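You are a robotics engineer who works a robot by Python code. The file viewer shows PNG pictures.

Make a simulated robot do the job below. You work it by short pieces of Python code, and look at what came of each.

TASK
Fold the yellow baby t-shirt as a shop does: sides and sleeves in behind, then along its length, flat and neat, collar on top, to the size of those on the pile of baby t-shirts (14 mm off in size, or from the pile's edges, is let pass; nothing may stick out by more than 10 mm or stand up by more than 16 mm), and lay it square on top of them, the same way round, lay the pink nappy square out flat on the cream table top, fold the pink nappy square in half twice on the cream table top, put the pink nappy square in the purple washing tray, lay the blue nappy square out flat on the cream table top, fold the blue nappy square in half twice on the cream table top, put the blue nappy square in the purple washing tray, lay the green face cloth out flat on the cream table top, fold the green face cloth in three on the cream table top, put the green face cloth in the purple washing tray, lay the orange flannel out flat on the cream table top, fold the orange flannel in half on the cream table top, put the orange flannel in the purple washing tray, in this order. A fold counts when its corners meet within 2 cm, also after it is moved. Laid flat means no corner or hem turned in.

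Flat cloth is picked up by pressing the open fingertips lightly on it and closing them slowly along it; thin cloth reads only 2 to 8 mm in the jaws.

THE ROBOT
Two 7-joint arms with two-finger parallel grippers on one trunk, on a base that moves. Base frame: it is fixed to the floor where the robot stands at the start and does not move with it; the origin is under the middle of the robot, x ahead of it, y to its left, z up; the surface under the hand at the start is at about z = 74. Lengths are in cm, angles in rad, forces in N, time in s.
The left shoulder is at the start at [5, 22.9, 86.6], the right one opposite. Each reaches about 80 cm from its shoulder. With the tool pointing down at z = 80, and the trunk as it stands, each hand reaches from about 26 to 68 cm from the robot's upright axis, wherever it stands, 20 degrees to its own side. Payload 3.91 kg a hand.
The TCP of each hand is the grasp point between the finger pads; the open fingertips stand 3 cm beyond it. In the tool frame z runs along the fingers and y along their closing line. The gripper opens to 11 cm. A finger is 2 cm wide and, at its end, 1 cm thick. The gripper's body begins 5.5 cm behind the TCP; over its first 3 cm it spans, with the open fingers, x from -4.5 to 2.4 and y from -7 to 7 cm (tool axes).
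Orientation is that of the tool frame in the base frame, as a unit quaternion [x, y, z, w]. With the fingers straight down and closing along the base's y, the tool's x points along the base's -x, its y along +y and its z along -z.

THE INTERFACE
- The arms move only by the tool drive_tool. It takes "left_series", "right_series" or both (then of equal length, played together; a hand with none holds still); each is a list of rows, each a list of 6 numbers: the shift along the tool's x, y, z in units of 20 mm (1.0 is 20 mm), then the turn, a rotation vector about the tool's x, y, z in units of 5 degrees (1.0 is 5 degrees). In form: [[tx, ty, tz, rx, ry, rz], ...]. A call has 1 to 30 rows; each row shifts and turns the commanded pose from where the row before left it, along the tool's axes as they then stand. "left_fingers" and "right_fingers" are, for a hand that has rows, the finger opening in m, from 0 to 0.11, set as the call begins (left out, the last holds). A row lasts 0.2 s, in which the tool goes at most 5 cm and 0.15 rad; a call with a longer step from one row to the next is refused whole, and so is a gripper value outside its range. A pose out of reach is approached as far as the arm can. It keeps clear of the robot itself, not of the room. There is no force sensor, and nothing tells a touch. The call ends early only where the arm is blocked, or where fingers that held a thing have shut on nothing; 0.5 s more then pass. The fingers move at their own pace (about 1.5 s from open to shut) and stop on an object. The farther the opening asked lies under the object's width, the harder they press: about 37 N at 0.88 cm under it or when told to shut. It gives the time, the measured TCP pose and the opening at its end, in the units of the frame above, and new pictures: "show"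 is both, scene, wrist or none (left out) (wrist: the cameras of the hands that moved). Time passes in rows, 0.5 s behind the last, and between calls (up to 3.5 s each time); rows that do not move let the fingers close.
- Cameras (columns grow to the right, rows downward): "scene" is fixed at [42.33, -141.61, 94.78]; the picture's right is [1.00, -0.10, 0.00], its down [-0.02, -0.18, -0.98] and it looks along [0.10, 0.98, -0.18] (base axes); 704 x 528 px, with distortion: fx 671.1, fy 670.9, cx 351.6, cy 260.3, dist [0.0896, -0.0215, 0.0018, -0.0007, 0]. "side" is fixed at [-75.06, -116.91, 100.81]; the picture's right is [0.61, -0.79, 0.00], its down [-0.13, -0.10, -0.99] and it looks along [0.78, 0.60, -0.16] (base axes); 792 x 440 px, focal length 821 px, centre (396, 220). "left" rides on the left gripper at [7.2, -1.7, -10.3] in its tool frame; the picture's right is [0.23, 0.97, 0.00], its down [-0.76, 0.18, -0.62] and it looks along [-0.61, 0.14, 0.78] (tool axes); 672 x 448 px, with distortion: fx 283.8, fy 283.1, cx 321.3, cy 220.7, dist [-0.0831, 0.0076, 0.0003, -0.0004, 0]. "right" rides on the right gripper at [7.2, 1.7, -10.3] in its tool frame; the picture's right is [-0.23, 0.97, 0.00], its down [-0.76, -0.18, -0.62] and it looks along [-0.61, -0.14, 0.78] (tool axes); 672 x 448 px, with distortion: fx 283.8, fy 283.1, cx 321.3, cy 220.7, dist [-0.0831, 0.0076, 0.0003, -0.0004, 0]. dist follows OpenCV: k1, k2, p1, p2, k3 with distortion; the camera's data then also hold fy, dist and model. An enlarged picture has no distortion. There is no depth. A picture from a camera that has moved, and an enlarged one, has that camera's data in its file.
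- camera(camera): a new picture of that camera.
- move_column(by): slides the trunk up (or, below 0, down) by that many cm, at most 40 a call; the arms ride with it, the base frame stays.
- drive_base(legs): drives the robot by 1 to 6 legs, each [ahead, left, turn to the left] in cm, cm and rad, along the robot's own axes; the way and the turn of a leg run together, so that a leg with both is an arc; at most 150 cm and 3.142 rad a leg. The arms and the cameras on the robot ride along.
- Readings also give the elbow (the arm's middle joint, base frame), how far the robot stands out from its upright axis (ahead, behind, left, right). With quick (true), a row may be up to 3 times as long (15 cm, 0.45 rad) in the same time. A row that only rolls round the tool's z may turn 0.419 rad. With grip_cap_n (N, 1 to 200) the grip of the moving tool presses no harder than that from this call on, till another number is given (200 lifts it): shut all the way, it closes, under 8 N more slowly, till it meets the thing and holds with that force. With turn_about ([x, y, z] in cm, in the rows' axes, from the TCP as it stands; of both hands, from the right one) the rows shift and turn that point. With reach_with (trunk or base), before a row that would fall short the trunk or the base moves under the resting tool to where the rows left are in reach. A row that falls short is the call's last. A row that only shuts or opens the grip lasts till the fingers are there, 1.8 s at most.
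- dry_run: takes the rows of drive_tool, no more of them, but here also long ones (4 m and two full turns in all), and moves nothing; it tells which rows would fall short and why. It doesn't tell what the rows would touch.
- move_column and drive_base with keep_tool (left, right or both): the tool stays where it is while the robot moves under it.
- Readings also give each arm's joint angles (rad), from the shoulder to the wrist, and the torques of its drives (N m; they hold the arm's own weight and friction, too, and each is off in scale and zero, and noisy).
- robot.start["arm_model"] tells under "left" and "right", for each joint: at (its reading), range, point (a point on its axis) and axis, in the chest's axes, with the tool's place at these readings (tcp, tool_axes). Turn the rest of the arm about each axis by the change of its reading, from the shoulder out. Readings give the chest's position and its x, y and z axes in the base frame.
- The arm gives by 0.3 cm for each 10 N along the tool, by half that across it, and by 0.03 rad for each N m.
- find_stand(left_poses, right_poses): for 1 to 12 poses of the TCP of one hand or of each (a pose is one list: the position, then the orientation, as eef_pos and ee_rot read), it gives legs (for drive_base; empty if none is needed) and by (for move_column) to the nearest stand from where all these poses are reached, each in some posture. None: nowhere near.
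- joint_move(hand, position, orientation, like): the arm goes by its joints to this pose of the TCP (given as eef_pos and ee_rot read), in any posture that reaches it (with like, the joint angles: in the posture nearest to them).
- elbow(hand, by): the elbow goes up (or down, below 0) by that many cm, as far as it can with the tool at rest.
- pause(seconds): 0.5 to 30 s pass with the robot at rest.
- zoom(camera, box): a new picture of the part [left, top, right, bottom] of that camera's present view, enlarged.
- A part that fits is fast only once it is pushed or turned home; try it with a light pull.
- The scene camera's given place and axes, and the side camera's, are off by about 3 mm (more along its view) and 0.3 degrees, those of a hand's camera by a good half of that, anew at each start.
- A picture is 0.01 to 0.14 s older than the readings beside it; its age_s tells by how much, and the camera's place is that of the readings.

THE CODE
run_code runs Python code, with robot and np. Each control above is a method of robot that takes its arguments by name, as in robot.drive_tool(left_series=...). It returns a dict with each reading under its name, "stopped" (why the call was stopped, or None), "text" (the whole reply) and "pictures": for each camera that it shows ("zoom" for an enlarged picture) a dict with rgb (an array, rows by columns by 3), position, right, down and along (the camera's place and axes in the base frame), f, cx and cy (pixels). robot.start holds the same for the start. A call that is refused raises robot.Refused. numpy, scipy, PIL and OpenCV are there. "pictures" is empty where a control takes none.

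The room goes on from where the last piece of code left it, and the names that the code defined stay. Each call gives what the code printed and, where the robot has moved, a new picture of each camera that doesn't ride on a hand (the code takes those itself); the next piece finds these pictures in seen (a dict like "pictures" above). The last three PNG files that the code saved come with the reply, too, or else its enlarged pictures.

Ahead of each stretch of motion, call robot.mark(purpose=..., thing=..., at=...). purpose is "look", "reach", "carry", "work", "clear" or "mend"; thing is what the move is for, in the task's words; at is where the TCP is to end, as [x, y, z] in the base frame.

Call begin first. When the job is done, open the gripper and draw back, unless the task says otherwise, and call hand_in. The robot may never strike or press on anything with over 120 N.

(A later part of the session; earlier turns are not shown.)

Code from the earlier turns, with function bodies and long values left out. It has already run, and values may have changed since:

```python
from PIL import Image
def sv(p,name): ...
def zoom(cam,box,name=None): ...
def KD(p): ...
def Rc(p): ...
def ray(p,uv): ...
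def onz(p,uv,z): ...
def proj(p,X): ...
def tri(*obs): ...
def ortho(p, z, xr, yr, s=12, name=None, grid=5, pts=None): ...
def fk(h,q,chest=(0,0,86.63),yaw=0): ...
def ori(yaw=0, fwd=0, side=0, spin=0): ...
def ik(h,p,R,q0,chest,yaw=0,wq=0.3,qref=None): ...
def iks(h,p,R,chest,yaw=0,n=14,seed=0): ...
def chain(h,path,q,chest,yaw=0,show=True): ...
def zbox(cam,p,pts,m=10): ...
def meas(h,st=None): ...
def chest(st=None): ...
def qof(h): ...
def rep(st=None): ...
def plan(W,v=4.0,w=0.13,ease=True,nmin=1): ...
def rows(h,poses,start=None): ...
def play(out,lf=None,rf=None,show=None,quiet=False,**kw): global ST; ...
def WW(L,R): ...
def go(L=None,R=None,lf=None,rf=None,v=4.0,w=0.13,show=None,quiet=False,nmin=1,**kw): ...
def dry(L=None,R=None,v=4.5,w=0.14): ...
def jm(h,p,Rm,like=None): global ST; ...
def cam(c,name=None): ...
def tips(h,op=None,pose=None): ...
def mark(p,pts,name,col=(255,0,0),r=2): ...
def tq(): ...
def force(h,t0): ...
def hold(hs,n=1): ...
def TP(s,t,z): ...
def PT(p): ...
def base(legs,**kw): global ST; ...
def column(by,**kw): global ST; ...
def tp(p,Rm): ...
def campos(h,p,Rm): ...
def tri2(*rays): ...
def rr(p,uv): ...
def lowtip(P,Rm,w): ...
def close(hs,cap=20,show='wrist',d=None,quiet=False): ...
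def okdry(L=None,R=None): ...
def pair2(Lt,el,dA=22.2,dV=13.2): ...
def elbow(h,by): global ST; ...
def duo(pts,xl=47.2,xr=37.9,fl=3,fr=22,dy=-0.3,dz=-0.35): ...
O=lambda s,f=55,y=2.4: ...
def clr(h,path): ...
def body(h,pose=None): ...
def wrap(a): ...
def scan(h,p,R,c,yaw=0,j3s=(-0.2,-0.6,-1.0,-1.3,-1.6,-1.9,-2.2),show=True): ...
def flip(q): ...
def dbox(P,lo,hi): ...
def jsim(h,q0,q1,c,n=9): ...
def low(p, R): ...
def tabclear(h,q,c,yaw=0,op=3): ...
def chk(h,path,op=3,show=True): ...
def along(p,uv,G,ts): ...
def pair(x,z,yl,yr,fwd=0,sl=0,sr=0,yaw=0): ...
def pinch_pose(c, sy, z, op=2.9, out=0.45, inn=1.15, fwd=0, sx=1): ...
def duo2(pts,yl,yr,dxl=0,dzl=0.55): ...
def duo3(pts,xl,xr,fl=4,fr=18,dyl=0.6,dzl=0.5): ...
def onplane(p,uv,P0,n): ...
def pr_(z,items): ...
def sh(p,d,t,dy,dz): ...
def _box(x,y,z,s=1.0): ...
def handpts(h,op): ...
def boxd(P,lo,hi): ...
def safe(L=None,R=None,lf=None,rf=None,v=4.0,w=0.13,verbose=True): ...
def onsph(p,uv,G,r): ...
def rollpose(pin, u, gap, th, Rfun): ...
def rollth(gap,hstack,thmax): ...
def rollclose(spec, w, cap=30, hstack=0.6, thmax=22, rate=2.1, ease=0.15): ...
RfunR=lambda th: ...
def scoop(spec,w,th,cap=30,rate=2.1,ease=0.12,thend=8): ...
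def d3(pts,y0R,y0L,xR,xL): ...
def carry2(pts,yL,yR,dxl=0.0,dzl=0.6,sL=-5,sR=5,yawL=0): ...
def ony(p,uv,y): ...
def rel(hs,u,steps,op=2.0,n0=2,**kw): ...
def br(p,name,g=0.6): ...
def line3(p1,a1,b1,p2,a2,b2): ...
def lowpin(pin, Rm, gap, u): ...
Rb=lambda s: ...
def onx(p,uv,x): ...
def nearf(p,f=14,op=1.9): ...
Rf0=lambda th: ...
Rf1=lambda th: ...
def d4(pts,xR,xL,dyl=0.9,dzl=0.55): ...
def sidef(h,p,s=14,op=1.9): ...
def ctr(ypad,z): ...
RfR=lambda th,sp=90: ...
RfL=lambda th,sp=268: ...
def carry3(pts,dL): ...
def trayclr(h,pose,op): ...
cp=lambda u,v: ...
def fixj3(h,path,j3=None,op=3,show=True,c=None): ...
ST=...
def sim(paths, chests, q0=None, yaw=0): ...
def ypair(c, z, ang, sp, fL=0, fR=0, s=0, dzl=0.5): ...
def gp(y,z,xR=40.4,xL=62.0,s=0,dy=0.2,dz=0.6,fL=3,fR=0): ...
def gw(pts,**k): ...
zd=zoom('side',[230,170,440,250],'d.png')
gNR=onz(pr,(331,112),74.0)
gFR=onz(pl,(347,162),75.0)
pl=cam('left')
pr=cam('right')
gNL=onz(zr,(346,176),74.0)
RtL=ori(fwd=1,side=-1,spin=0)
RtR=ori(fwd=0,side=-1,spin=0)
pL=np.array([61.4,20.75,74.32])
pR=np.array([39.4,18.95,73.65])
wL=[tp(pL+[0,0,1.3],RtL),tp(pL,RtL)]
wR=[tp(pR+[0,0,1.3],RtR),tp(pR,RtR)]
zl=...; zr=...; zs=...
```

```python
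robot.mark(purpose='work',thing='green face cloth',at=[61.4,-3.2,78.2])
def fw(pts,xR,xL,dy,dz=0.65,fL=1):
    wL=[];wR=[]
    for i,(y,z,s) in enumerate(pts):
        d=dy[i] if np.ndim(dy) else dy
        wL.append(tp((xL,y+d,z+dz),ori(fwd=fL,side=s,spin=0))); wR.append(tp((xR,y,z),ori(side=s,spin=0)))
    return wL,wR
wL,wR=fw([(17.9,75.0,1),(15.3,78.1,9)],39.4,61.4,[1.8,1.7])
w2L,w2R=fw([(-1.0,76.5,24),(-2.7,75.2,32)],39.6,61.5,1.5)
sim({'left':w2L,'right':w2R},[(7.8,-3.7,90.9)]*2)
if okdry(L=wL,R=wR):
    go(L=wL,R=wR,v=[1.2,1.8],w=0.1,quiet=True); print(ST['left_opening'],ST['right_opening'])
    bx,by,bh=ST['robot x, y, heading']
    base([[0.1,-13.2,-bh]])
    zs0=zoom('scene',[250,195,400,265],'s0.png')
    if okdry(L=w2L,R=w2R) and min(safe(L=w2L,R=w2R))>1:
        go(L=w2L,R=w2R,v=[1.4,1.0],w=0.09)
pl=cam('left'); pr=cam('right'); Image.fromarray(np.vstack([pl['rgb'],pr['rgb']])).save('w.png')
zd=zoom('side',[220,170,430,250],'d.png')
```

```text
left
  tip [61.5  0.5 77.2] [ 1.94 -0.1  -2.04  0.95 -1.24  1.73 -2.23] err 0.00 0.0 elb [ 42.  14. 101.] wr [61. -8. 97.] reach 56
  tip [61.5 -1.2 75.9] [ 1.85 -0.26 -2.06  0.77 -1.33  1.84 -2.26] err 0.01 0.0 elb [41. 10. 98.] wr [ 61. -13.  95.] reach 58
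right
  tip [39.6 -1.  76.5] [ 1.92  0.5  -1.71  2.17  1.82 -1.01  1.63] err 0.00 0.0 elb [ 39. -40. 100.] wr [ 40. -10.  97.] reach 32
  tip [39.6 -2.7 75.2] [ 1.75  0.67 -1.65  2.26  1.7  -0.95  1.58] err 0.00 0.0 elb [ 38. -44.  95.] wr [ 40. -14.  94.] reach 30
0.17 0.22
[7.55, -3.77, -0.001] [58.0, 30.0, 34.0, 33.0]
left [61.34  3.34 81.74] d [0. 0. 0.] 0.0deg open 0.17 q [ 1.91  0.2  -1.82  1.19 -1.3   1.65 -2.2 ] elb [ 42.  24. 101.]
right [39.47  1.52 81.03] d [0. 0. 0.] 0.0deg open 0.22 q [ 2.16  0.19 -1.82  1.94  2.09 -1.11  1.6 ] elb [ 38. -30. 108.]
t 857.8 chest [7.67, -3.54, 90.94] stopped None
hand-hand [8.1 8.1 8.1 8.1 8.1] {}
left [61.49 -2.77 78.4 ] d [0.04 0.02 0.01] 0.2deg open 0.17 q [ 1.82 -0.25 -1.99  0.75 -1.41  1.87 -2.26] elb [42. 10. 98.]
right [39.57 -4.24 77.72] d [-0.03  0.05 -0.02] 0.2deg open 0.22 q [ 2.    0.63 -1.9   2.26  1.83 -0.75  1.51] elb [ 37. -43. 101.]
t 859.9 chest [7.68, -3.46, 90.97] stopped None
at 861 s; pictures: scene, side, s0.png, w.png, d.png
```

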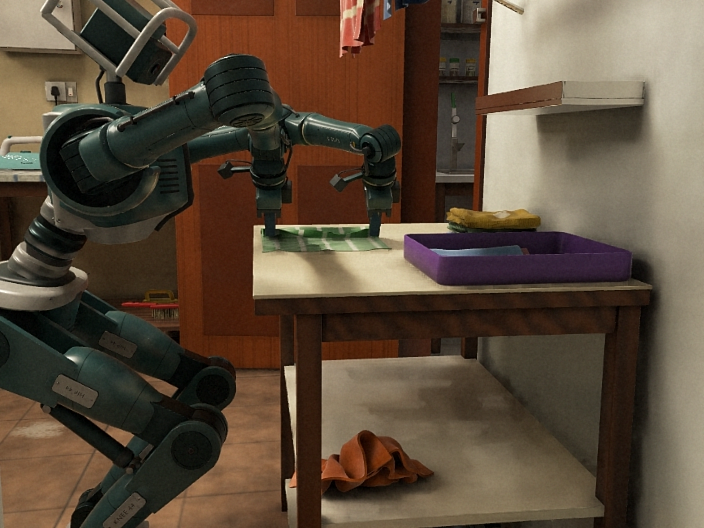

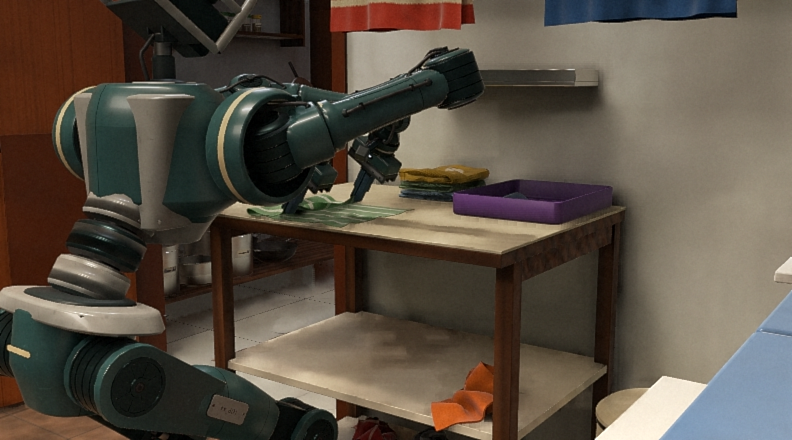

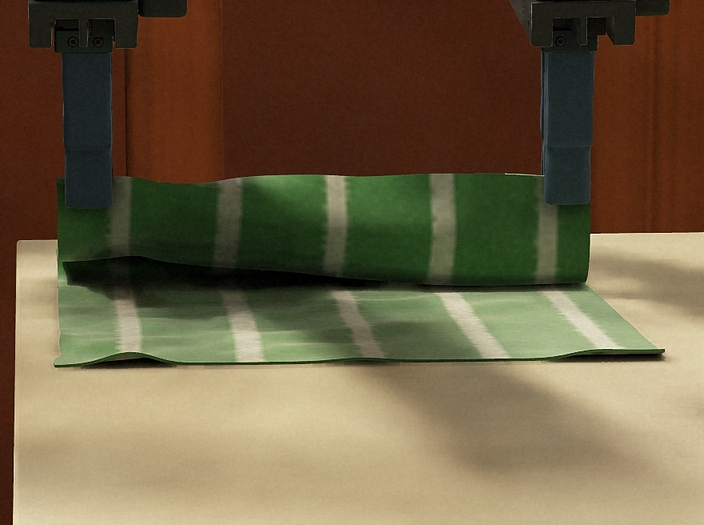

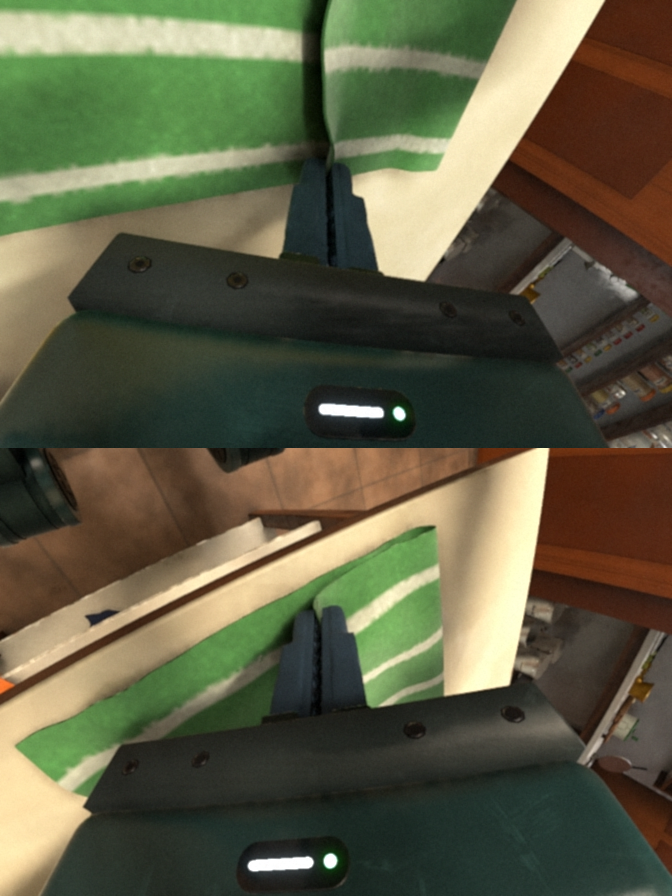

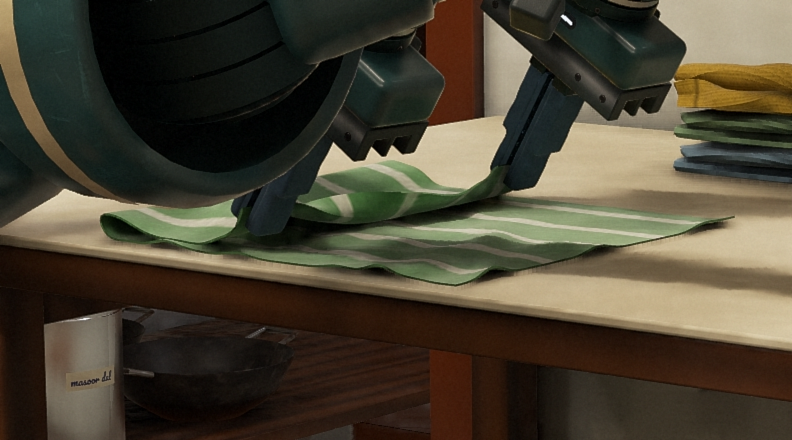

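```python
print('NR',onz(pr,(17,298),74.0).round(2),tri((pr,(17,298)),(zd,(455,285))))
print('crease near',tri((pr,(435,80)),(zd,(101,222))),onz(pr,(435,80),74.8).round(2), onz(pr,(443,245),74.8).round(2))
print('crease far',onz(pl,(437,169),75.6).round(2),onz(pl,(517,0),75.6).round(2))
print('near side under tip',onz(pr,(300,135),74.0).round(2),'far side',onz(pl,(280,184),74.7).round(2))
zr=zoom('right',[280,60,460,180],'r.png'); zl=zoom('left',[280,100,460,220],'l.png')
```

```text
NR [ 38.59 -17.61  74.  ] (array([ 38.36, -17.27,  74.5 ]), [0.0, 0.0])
crease near (array([37.14,  6.31, 75.39]), [0.41, 0.41]) [37.53  6.5  74.8 ] [52.68  7.79 74.8 ]
crease far [62.43 10.05 75.6 ] [51.16  9.24 75.6 ]
near side under tip [37.62 -2.8  74.  ] far side [62.66 -2.92 74.7 ]
at 865 s; pictures: r.png, l.png
```

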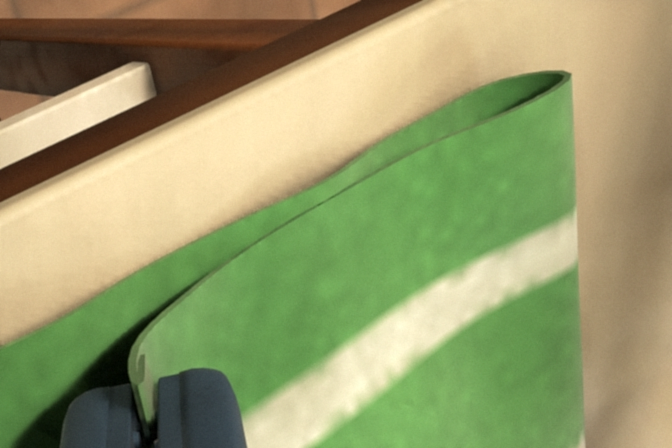

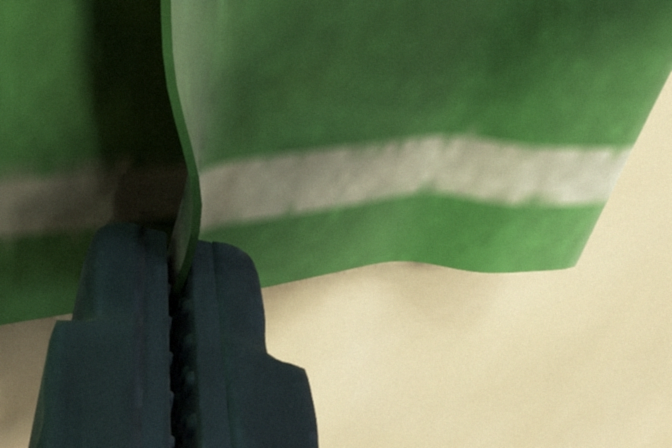

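```python
z2=zoom('side',[240,200,310,232]); br(z2,'a.png',0.75)
print(proj(z2,[39.6,-2.7,75.8]),proj(z2,[37.5,6.5,75.3]),proj(z2,[38,7.5,75.3]))
z3=zoom('scene',[250,205,400,265],'s.png')
```

```text
[555.78642953 177.167032  ] [104.97124455 171.06255083] [ 87.54041153 162.509212  ]
at 869 s; pictures: a.png, s.png
```

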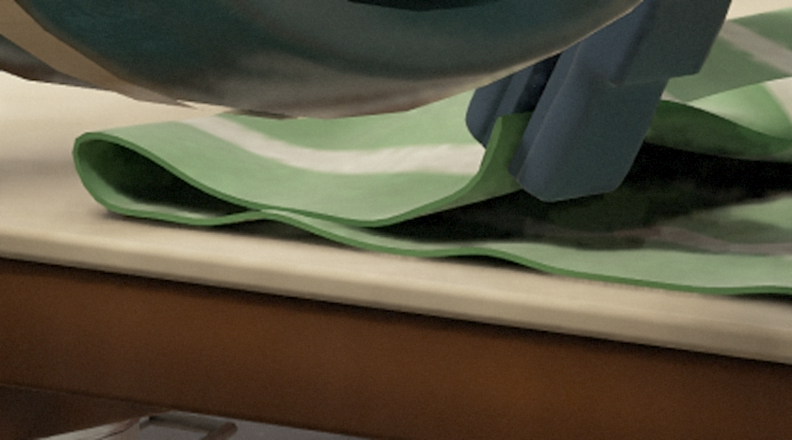

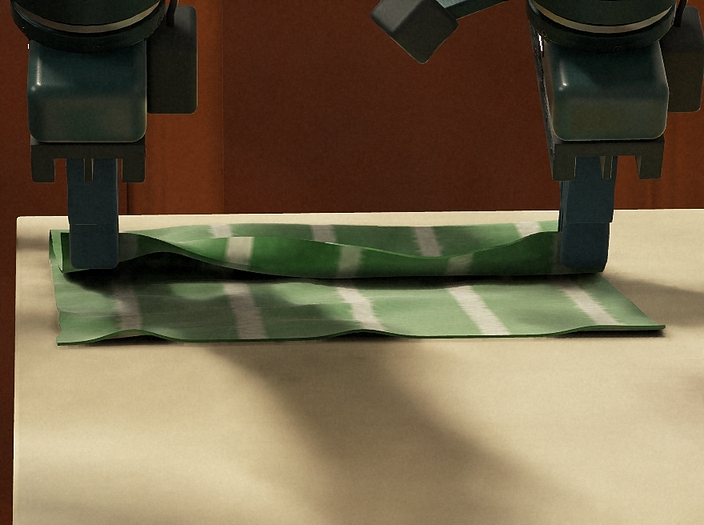

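```python
top=[(500,117),(493,150),(478,180),(430,207),(375,223),(310,217),(250,203),(190,175),(140,147),(105,135),(82,137),(76,155)]
bot=[(76,155),(84,185),(110,208),(170,220),(230,221),(268,213),(310,225),(370,248),(430,256),(490,257),(560,274),(680,290),(790,292)]
def arc(z,P,xs):
    X=np.array([onx(z,p,x) for p,x in zip(P,xs)]); return X,np.linalg.norm(np.diff(X,axis=0),axis=1).sum()
X,l=arc(z2,top,np.linspace(38.2,37.5,len(top))); print(X[[0,2,4,9,-1]],l)
X,l=arc(z2,bot,np.linspace(37.5,37.7,len(bot))); print(X[[0,2,5,-1]],l, 'bottom total',l+X[-1][1]+17.4)
```

```text
[[38.2  -2.77 77.04]
 [38.07 -2.33 75.9 ]
 [37.95  0.11 74.93]
 [37.63  6.61 75.93]
 [37.5   7.25 75.52]] 11.421411647842435
[[ 37.5    7.25  75.52]
 [ 37.53   6.43  74.63]
 [ 37.58   2.42  74.92]
 [ 37.7  -10.06  74.77]] 17.875289492252406 bottom total 25.215289492252403
at 869 s; pictures: none, as the robot has not moved
```

```python
wL,wR=fw([(-3.35,75.0,33)],39.35,61.5,1.35)
w2L,w2R=fw([(-3.85,75.5,33),(-4.95,75.95,31),(-5.6,78.5,22)],39.35,61.5,1.35)
if okdry(L=wL+w2L,R=wR+w2R):
    go(L=wL,R=wR,v=0.5,quiet=True)
    robot.mark(purpose='clear',thing='green face cloth',at=list(w2L[-1][0]))
    go(L=w2L,R=w2R,lf=1.9,rf=1.9,v=[0.3,0.7,1.6],w=0.08,grip_cap_n=200)
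pl=cam('left'); pr=cam('right'); Image.fromarray(np.vstack([pl['rgb'],pr['rgb']])).save('w.png')
zd=zoom('side',[220,170,430,250],'d.png'); z3=zoom('scene',[250,205,400,265],'s.png')
```

```text
left [61.42 -5.36 81.96] d [-0.03  0.01  0.03] 0.3deg open 1.88 q [ 1.87 -0.24 -1.88  0.71 -1.35  1.84 -2.27] elb [41. 10. 99.]
right [39.3  -6.61 81.33] d [-0.05  0.11  0.05] 0.4deg open 1.93 q [ 2.13  0.62 -1.84  2.22  2.01 -0.98  1.48] elb [ 35. -43. 104.]
t 876.4 chest [7.67, -3.47, 90.92] stopped None
at 876 s; pictures: scene, side, w.png, d.png, s.png
```

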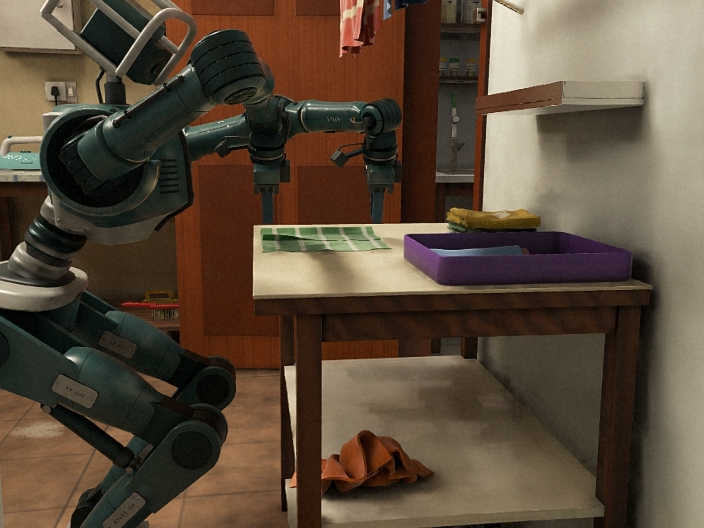

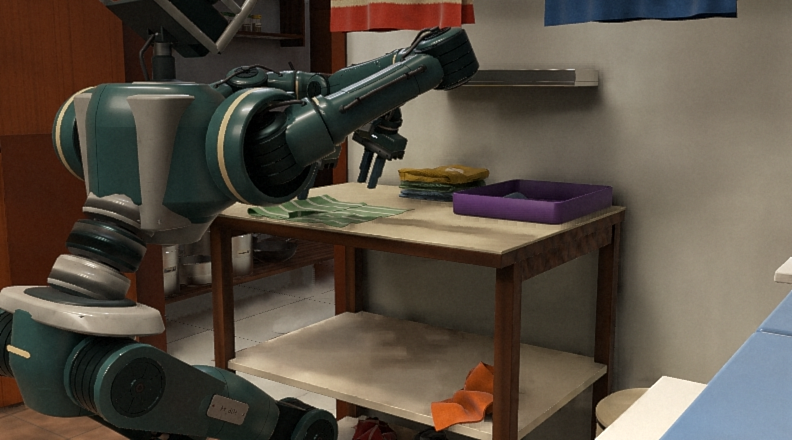

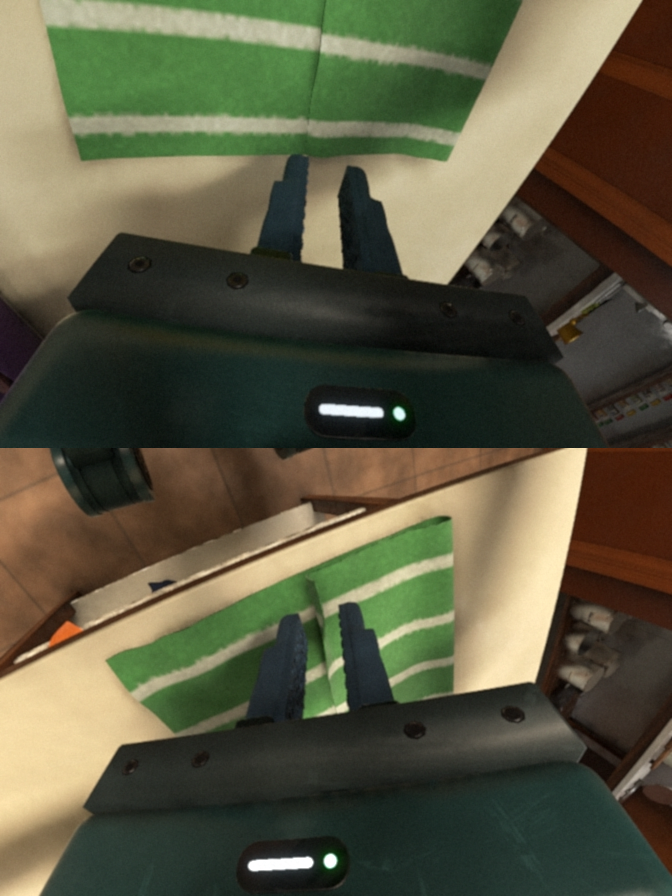

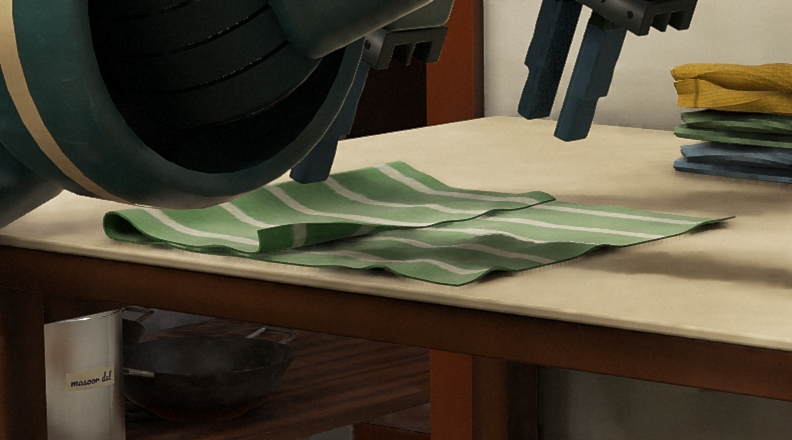

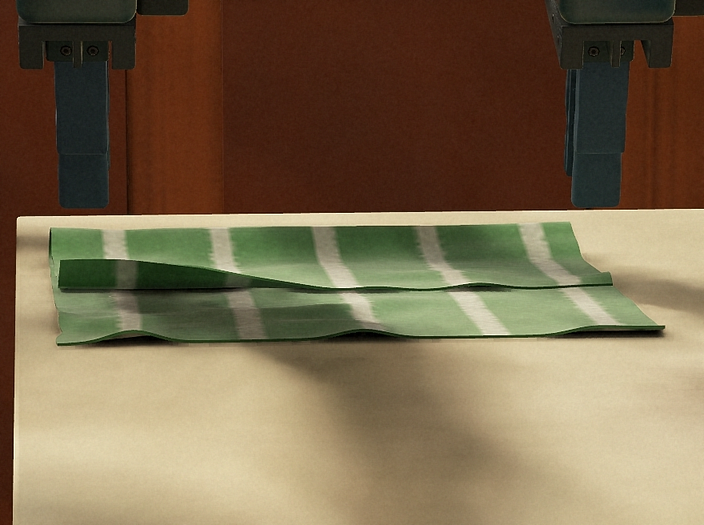

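```python
print('near',tri((pr,(307,128)),(zd,(258,229))),tri((pr,(307,128)),(z3,(59,260))),'bend',onz(pr,(319,148),74.2).round(2),onx(zd,(260,252),38.0))
print('far',tri((pl,(308,157)),(zd,(554,197))),onz(pl,(308,157),75.3).round(2),'mid',onz(pl,(325,0),74.9).round(2))
print('NR',onz(pr,(106,212),74.0).round(2),'FR',onz(pl,(81,160),75.0).round(2))
print('crease',onz(pr,(452,69),74.8).round(2),onz(pl,(447,160),76.0).round(2),tri((pl,(447,160)),(z3,(570,222))))
```

```text
near (array([37.36, -5.01, 76.28]), [0.19, 0.19]) (array([37.65, -5.02, 75.81]), [0.02, 0.02]) bend [39.81 -4.17 74.2 ] [38.  -4.2 74.9]
far (array([62.95, -3.27, 74.81]), [0.11, 0.11]) [62.61 -3.42 75.3 ] mid [53.99 -4.22 74.9 ]
NR [ 38.56 -17.87  74.  ] FR [ 63.02 -16.06  75.  ]
crease [37.5   6.34 74.8 ] [62.1   8.58 76.  ] (array([62.04,  9.1 , 75.49]), [0.3, 0.3])
at 876 s; pictures: none, as the robot has not moved
```

```python
robot.mark(purpose='work',thing='green face cloth',at=[39,-4.3,77.2])
def sf(p,s=14,op=1.9):
    Rm=ori(spin=0,side=s); a=Rm[:,1]*np.sign(Rm[:,1]@np.array([0,1.,0])); return tp(np.array(p,float)+a*(op/2+0.6),Rm)
wR=[sf((39.2,-3.2,77.2),18),sf((39.0,-2.0,75.7)),sf((38.9,-2.6,74.75)),sf((38.9,-5.0,74.55)),sf((38.9,-5.2,73.95))]
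w2R=[sf((38.9,-5.4,75.0),13),tp((39.4,-8.5,77.6),ori(side=6))]
w2L=[tp((61.6,-5.5,78.9),ori(fwd=1,side=17)),tp((61.7,-7.6,78.3),ori(fwd=1,side=6))]
if okdry(R=wR+w2R):
    go(R=wR,v=[2.0,1.4,1.0,0.9,0.5],w=0.1,quiet=True)
    go(L=w2L,R=w2R,v=[1.0,1.8],w=0.1,quiet=True)
    robot.mark(purpose='reach',thing='green face cloth',at=[61.8,-15.2,77.3])
    base([[0,-5.0,0]])
    wL=[tp((61.8,-15.3,77.7),ori(fwd=1,side=1))]; wR=[tp((39.7,-16.9,77.0),ori(side=1))]
    if okdry(L=wL,R=wR): go(L=wL,R=wR,lf=2.9,rf=2.9,v=1.5,w=0.08,nmin=3)
pl=cam('left'); pr=cam('right'); Image.fromarray(np.vstack([pl['rgb'],pr['rgb']])).save('w.png')
zd=zoom('side',[220,170,430,250],'d.png'); z3=zoom('scene',[250,205,400,265],'s.png')
```

```text
[7.6, -8.6, -0.004] [58.0, 30.0, 30.0, 42.0]
left [ 61.63 -12.84  81.29] d [0. 0. 0.] 0.0deg open 1.88 q [ 1.85 -0.13 -1.77  0.83 -1.29  1.66 -2.21] elb [42.  8. 99.]
right [ 39.33 -13.7   80.56] d [0. 0. 0.] 0.0deg open 1.93 q [ 2.21  0.5  -1.9   2.16  2.06 -1.18  1.5 ] elb [ 36. -44. 107.]
t 881.5 chest [7.64, -8.44, 90.88] stopped None
left [ 61.77 -15.35  80.69] d [ 0.02  0.   -0.01] 0.3deg open 2.88 q [ 1.82 -0.17 -1.73  0.77 -1.28  1.61 -2.22] elb [42.  7. 98.]
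right [ 39.69 -16.89  79.97] d [-0.01  0.06 -0.03] 0.3deg open 2.94 q [ 2.22  0.55 -1.94  2.19  2.04 -1.25  1.46] elb [ 35. -46. 107.]
t 883.3 chest [7.64, -8.45, 90.88] stopped None
at 883 s; pictures: scene, side, w.png, d.png, s.png
```

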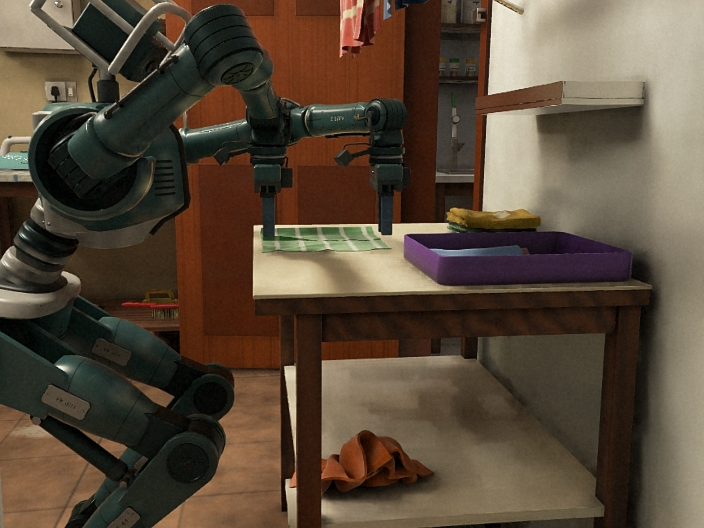

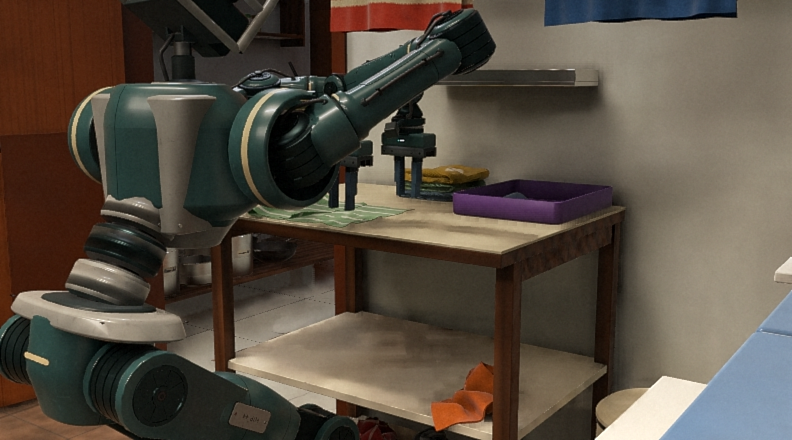

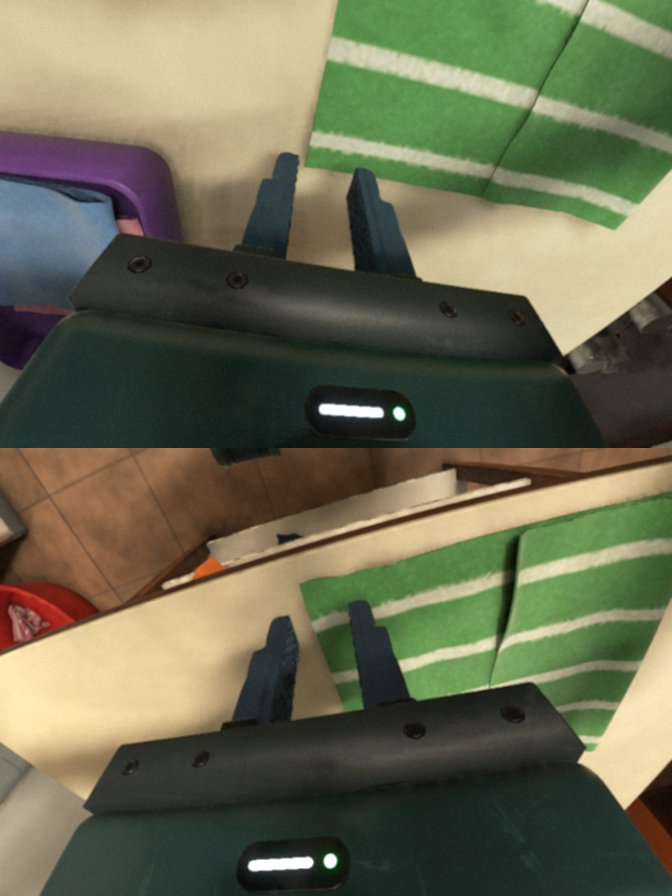

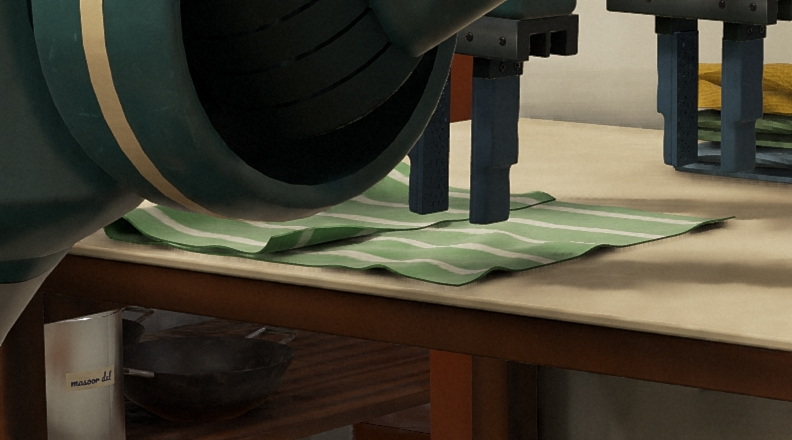

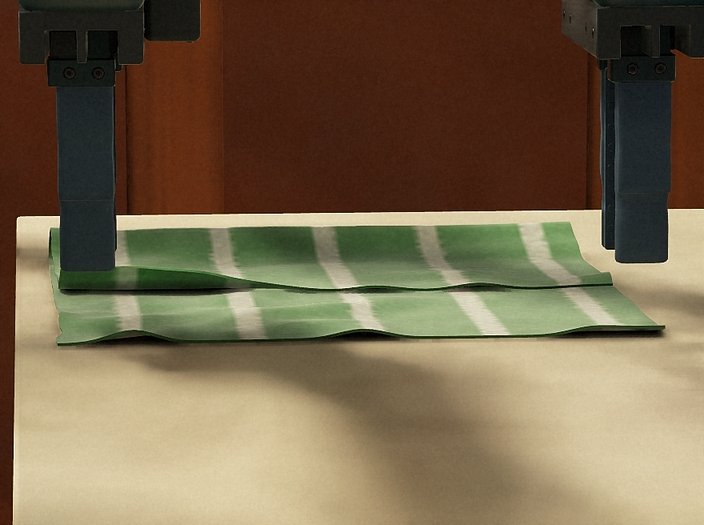

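```python
gNR=onz(pr,(300,135),74.0); gFR=onz(pl,(305,166),74.95); print(gNR,gFR)
print('hem1',onz(pr,(521,83),75.0).round(2),onz(pl,(483,197),75.2).round(2),'crease',onz(pl,(617,230),76.0).round(2))
RtL=ori(fwd=1,side=1,spin=0); RtR=ori(fwd=0,side=1,spin=0)
pL=np.array([gFR[0]-1.2,gFR[1]-0.45+1.45,74.35]); pR=np.array([gNR[0]+1.2,gNR[1]-0.45+1.45,73.68]); print(pL,pR)
wL=[tp(pL+[0,0,1.3],RtL),tp(pL,RtL)]; wR=[tp(pR+[0,0,1.3],RtR),tp(pR,RtR)]
if okdry(L=wL,R=wR):
    go(L=wL,R=wR,v=[1.3,0.8],w=0.08)
    zl0=zoom('left',[240,110,420,230]); zr0=zoom('right',[240,110,420,230])
    close(['left','right'],cap=30,d={'left':(0,0.55,0.1),'right':(0,0.55,0.03)},show=None)
    zl=zoom('left',[240,110,420,230]); zr=zoom('right',[240,110,420,230])
    Image.fromarray(np.vstack([np.hstack([zl0['rgb'],zr0['rgb']]),np.hstack([zl['rgb'],zr['rgb']])])).save('w.png')
    zs=zoom('scene',[250,205,400,265],'s.png')
```

```text
[ 38.46149488 -17.85092471  74.        ] [ 62.97747971 -16.03353319  74.95      ]
hem1 [37.84 -5.56 75.  ] [62.42 -3.6  75.2 ] crease [62.18  8.87 76.  ]
[ 61.77747971 -15.03353319  74.35      ] [ 39.66149488 -16.85092471  73.68      ]
left [ 61.7  -15.09  77.6 ] d [-0.03 -0.    0.25] 0.1deg open 2.86 q [ 1.77 -0.14 -1.76  0.83 -1.3   1.56 -2.19] elb [43.  8. 97.]
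right [ 39.62 -16.77  76.81] d [-0.04  0.13  0.13] 0.3deg open 2.94 q [ 2.18  0.52 -2.    2.21  1.95 -1.17  1.5 ] elb [ 36. -45. 106.]
t 884.8 chest [7.59, -8.45, 90.91] stopped None
left [ 61.66 -14.61  77.63] d [-0.07 -0.07  0.18] 0.2deg open 0.17 q [ 1.78 -0.12 -1.76  0.86 -1.3   1.55 -2.18] elb [43.  9. 97.]
right [ 39.69 -16.23  76.86] d [0.03 0.12 0.15] 0.3deg open 0.22 q [ 2.18  0.5  -2.    2.2   1.96 -1.17  1.51] elb [ 36. -45. 106.]
t 886.4 chest [7.6, -8.46, 90.89] stopped None
at 886 s; pictures: scene, side, w.png, s.png
```

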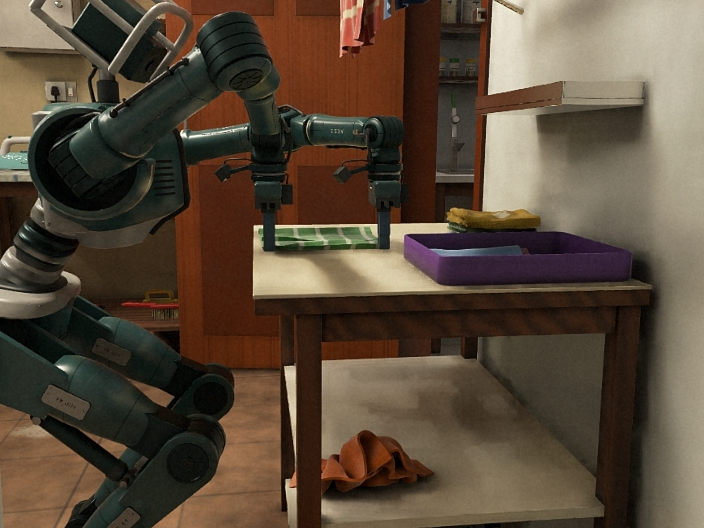

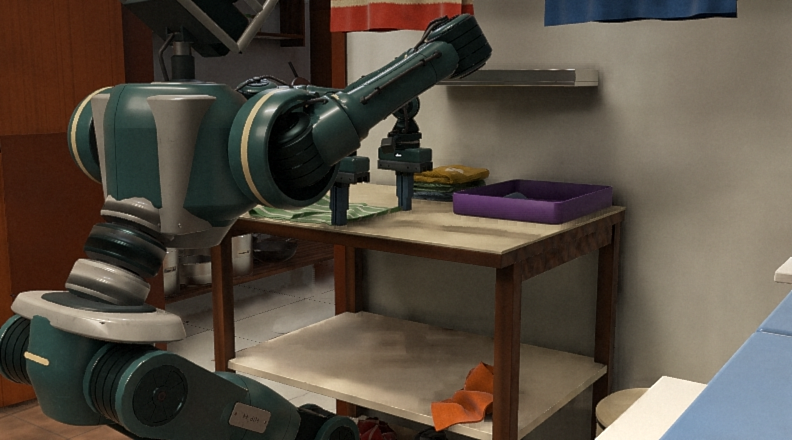

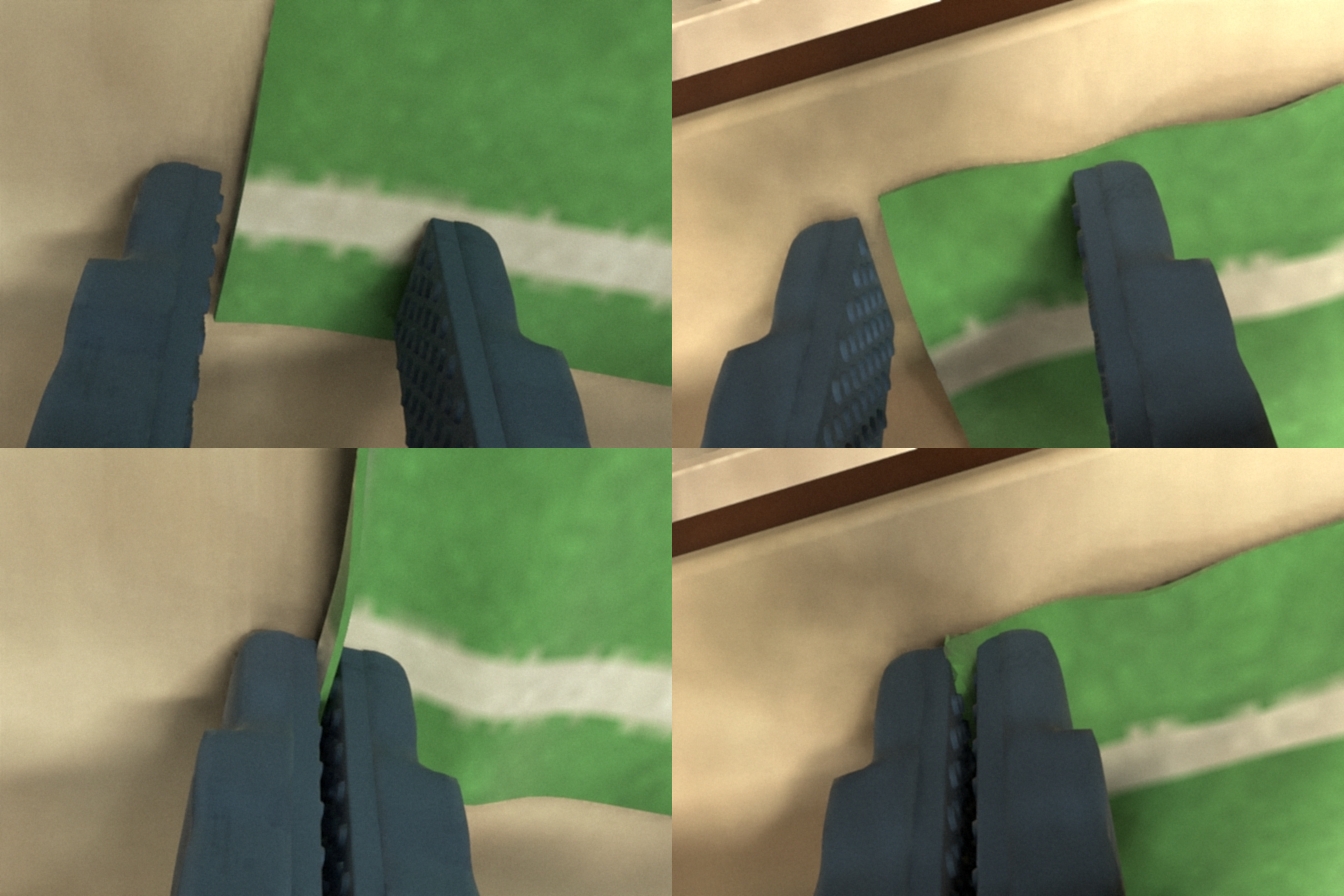

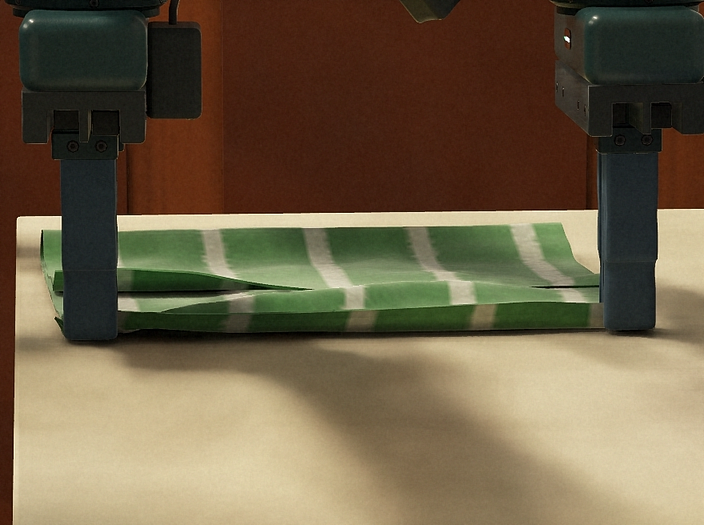

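```python
robot.mark(purpose='work',thing='green face cloth',at=[61.3,8.8,79.3])
wL,wR=fw([(-15.7,75.0,-1),(-13.0,78.3,-9)],39.5,61.55,[1.8,1.9])
if okdry(L=wL,R=wR):
    go(L=wL,R=wR,v=[1.2,1.8],w=0.1,quiet=True); print(ST['left_opening'],ST['right_opening'])
    zs0=zoom('scene',[250,195,400,265],'s0.png')
    if min(ST['left_opening'],ST['right_opening'])>0.12:
        bx,by,bh=ST['robot x, y, heading']
        base([[-0.3,12.0,-bh]])
        w2L,w2R=fw([(2.3,77.5,-22),(3.9,76.4,-30)],38.9,61.05,2.4)
        if okdry(L=w2L,R=w2R) and min(safe(L=w2L,R=w2R))>1:
            go(L=w2L,R=w2R,v=[1.4,1.0],w=0.09)
pl=cam('left'); pr=cam('right'); Image.fromarray(np.vstack([pl['rgb'],pr['rgb']])).save('w.png')
zd=zoom('side',[230,175,370,235],'d.png')
```

```text
0.17 0.22
[7.35, 4.07, -0.002] [58.0, 30.0, 31.0, 36.0]
left [61.11  1.65 81.92] d [0. 0. 0.] 0.0deg open 0.17 q [ 1.82  0.12 -1.66  1.1  -1.25  1.5  -2.17] elb [43. 28. 98.]
right [39.15 -0.14 81.28] d [0. 0. 0.] 0.0deg open 0.22 q [ 2.24  0.27 -1.9   2.02  2.13 -1.38  1.53] elb [ 36. -26. 109.]
t 889.7 chest [7.33, 3.74, 90.89] stopped None
hand-hand [8.2 8.3 8.3 8.3] {}
left [60.97  7.93 79.69] d [-0.03  0.13  0.04] 0.4deg open 0.17 q [ 1.66  0.49 -1.53  1.38 -1.19  1.25 -2.28] elb [41. 40. 93.]
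right [38.95  5.44 79.04] d [0.05 0.04 0.04] 0.5deg open 0.22 q [ 2.2  -0.16 -1.95  1.7   2.2  -1.62  1.57] elb [ 37. -12. 108.]
t 891.6 chest [7.32, 3.78, 90.9] stopped None
at 892 s; pictures: scene, side, s0.png, w.png, d.png
```

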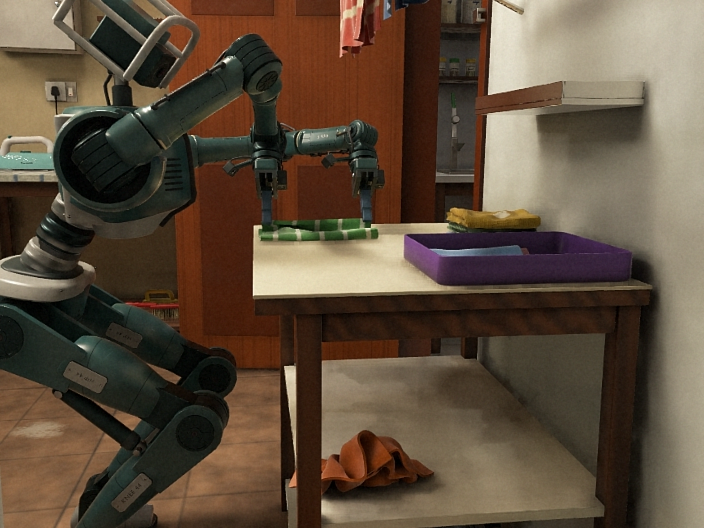

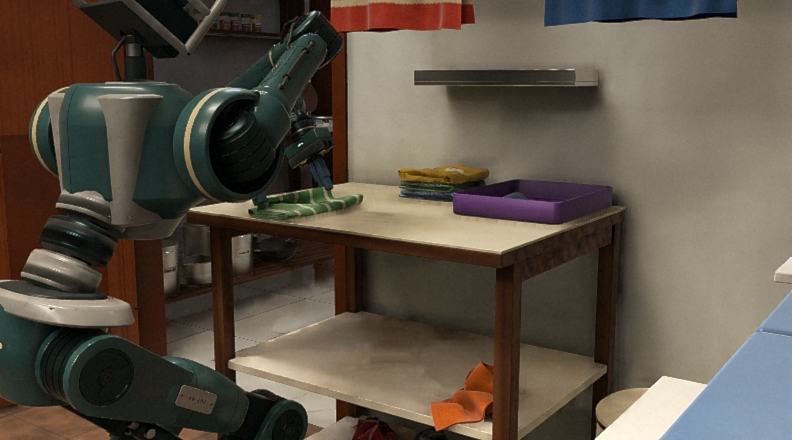

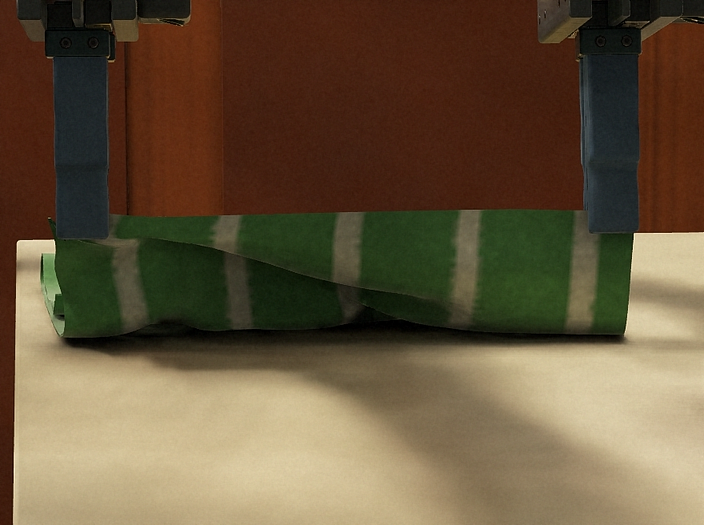

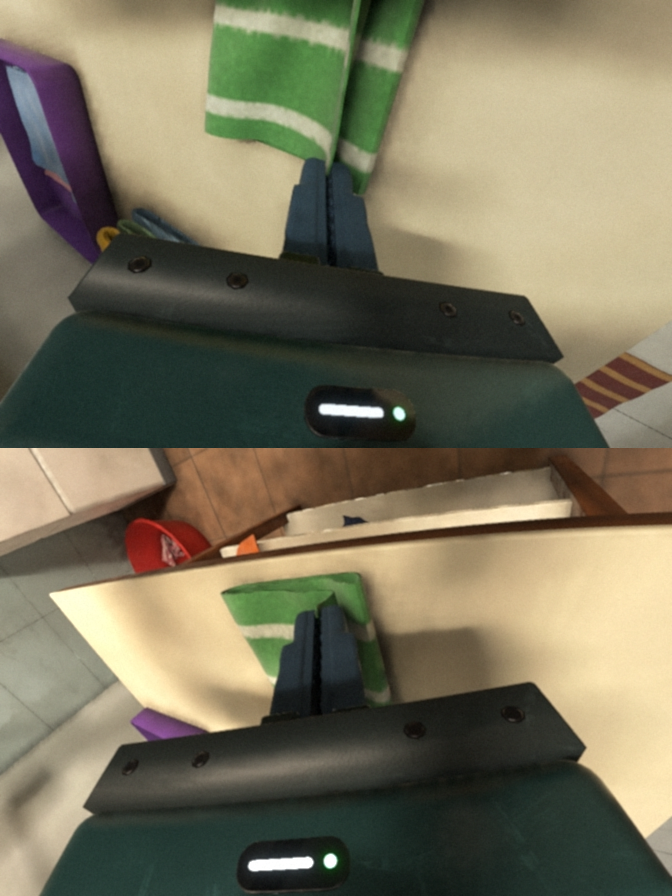

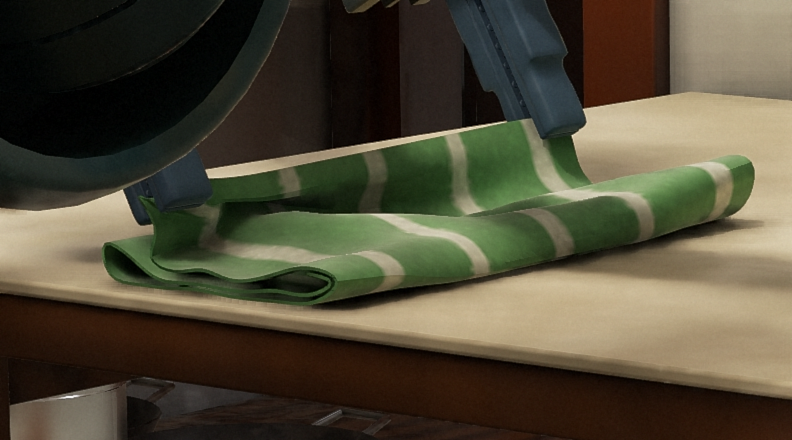

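```python
z2=zoom('side',[243,200,295,226]); br(z2,'a.png',0.75)
zr=zoom('right',[210,100,390,220],'r.png'); zl=zoom('left',[195,85,395,218],'l.png')
print('crease1',onz(pr,(359,125),74.5).round(2),onz(pl,(365,192),75.2).round(2),onz(pl,(425,0),75.2).round(2))
print('crease2',onz(pr,(222,146),75.0).round(2),onz(pl,(205,131),75.7).round(2))
```

```text
crease1 [37.1   5.52 74.5 ] [61.87  8.62 75.2 ] [52.5   8.09 75.2 ]
crease2 [38.23 -5.19 75.  ] [62.86 -3.67 75.7 ]
at 892 s; pictures: a.png, r.png, l.png
```

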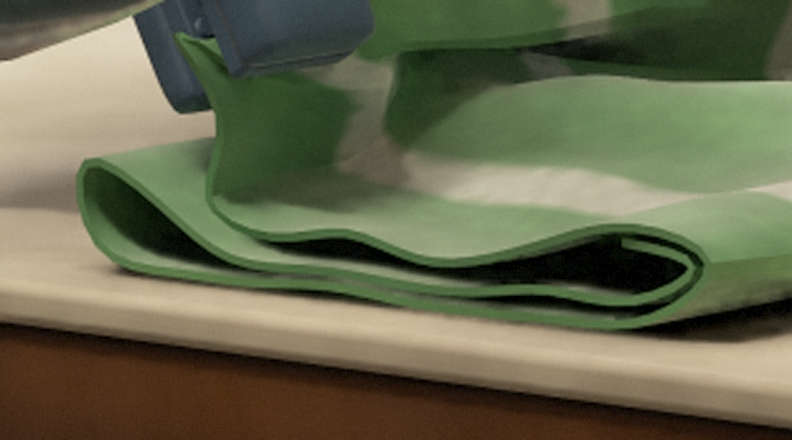

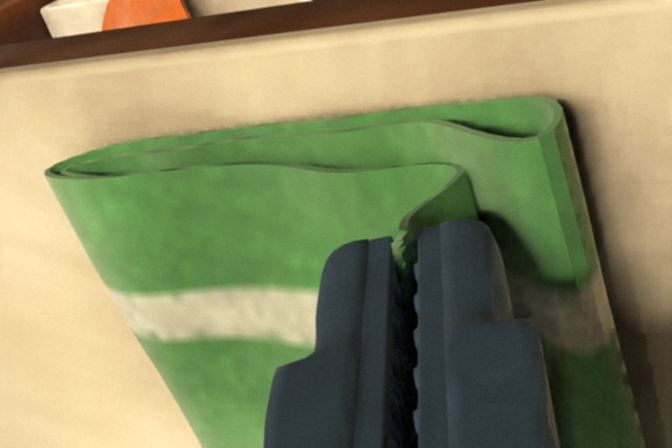

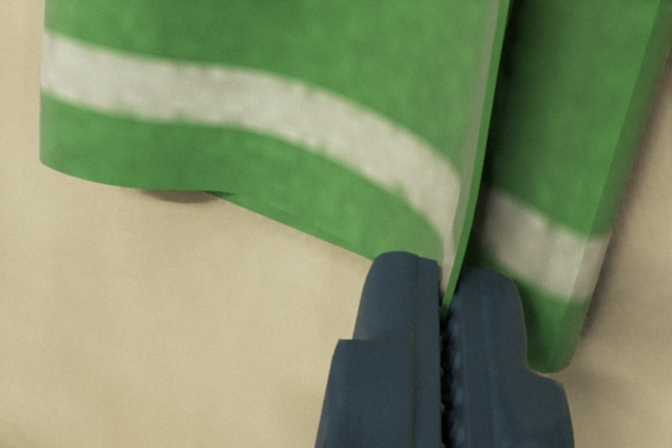

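```python
def two(pL,pR,s,sL=None,fL=1,fR=0): return tp(pL,ori(fwd=fL,side=s if sL is None else sL,spin=0)),tp(pR,ori(fwd=fR,side=s,spin=0))
fL_=np.array([60.7,7.0,76.35]); fR_=np.array([38.55,5.1,75.75])
P=[two(fL_,fR_,-35)]; Q=[two(fL_+d,fR_+d,s) for d,s in [((0,0.5,0.4),-35),((0,1.6,0.8),-33),((0,2.2,3.2),-24)]]
wL,wR=[p[0] for p in P],[p[1] for p in P]; w2L,w2R=[p[0] for p in Q],[p[1] for p in Q]
if okdry(L=wL+w2L,R=wR+w2R):
    go(L=wL,R=wR,v=0.6,w=0.06,quiet=True)
    z0=zoom('side',[230,175,370,235]); br(z0,'d0.png',0.8)
    robot.mark(purpose='clear',thing='green face cloth',at=list(w2L[-1][0]))
    go(L=w2L,R=w2R,lf=1.9,rf=1.9,v=[0.3,0.7,1.6],w=0.08,grip_cap_n=200)
pl=cam('left'); pr=cam('right'); zr=zoom('right',[190,80,400,220]); zl=zoom('left',[170,75,380,215])
Image.fromarray(np.vstack([zl['rgb'],zr['rgb']])).save('w.png')
zd=zoom('side',[230,175,370,235],'d.png')
```

```text
left [60.61 10.51 82.27] d [-0.04  0.09 -0.02] 0.2deg open 1.88 q [ 1.73  0.51 -1.54  1.39 -1.2   1.37 -2.26] elb [40. 40. 95.]
right [38.52  8.49 81.68] d [-0.03 -0.03 -0.01] 0.3deg open 1.93 q [ 2.22 -0.17 -1.87  1.63  2.24 -1.62  1.57] elb [ 37. -12. 109.]
t 895.7 chest [7.32, 3.78, 90.85] stopped None
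at 896 s; pictures: scene, side, d0.png, w.png, d.png
```

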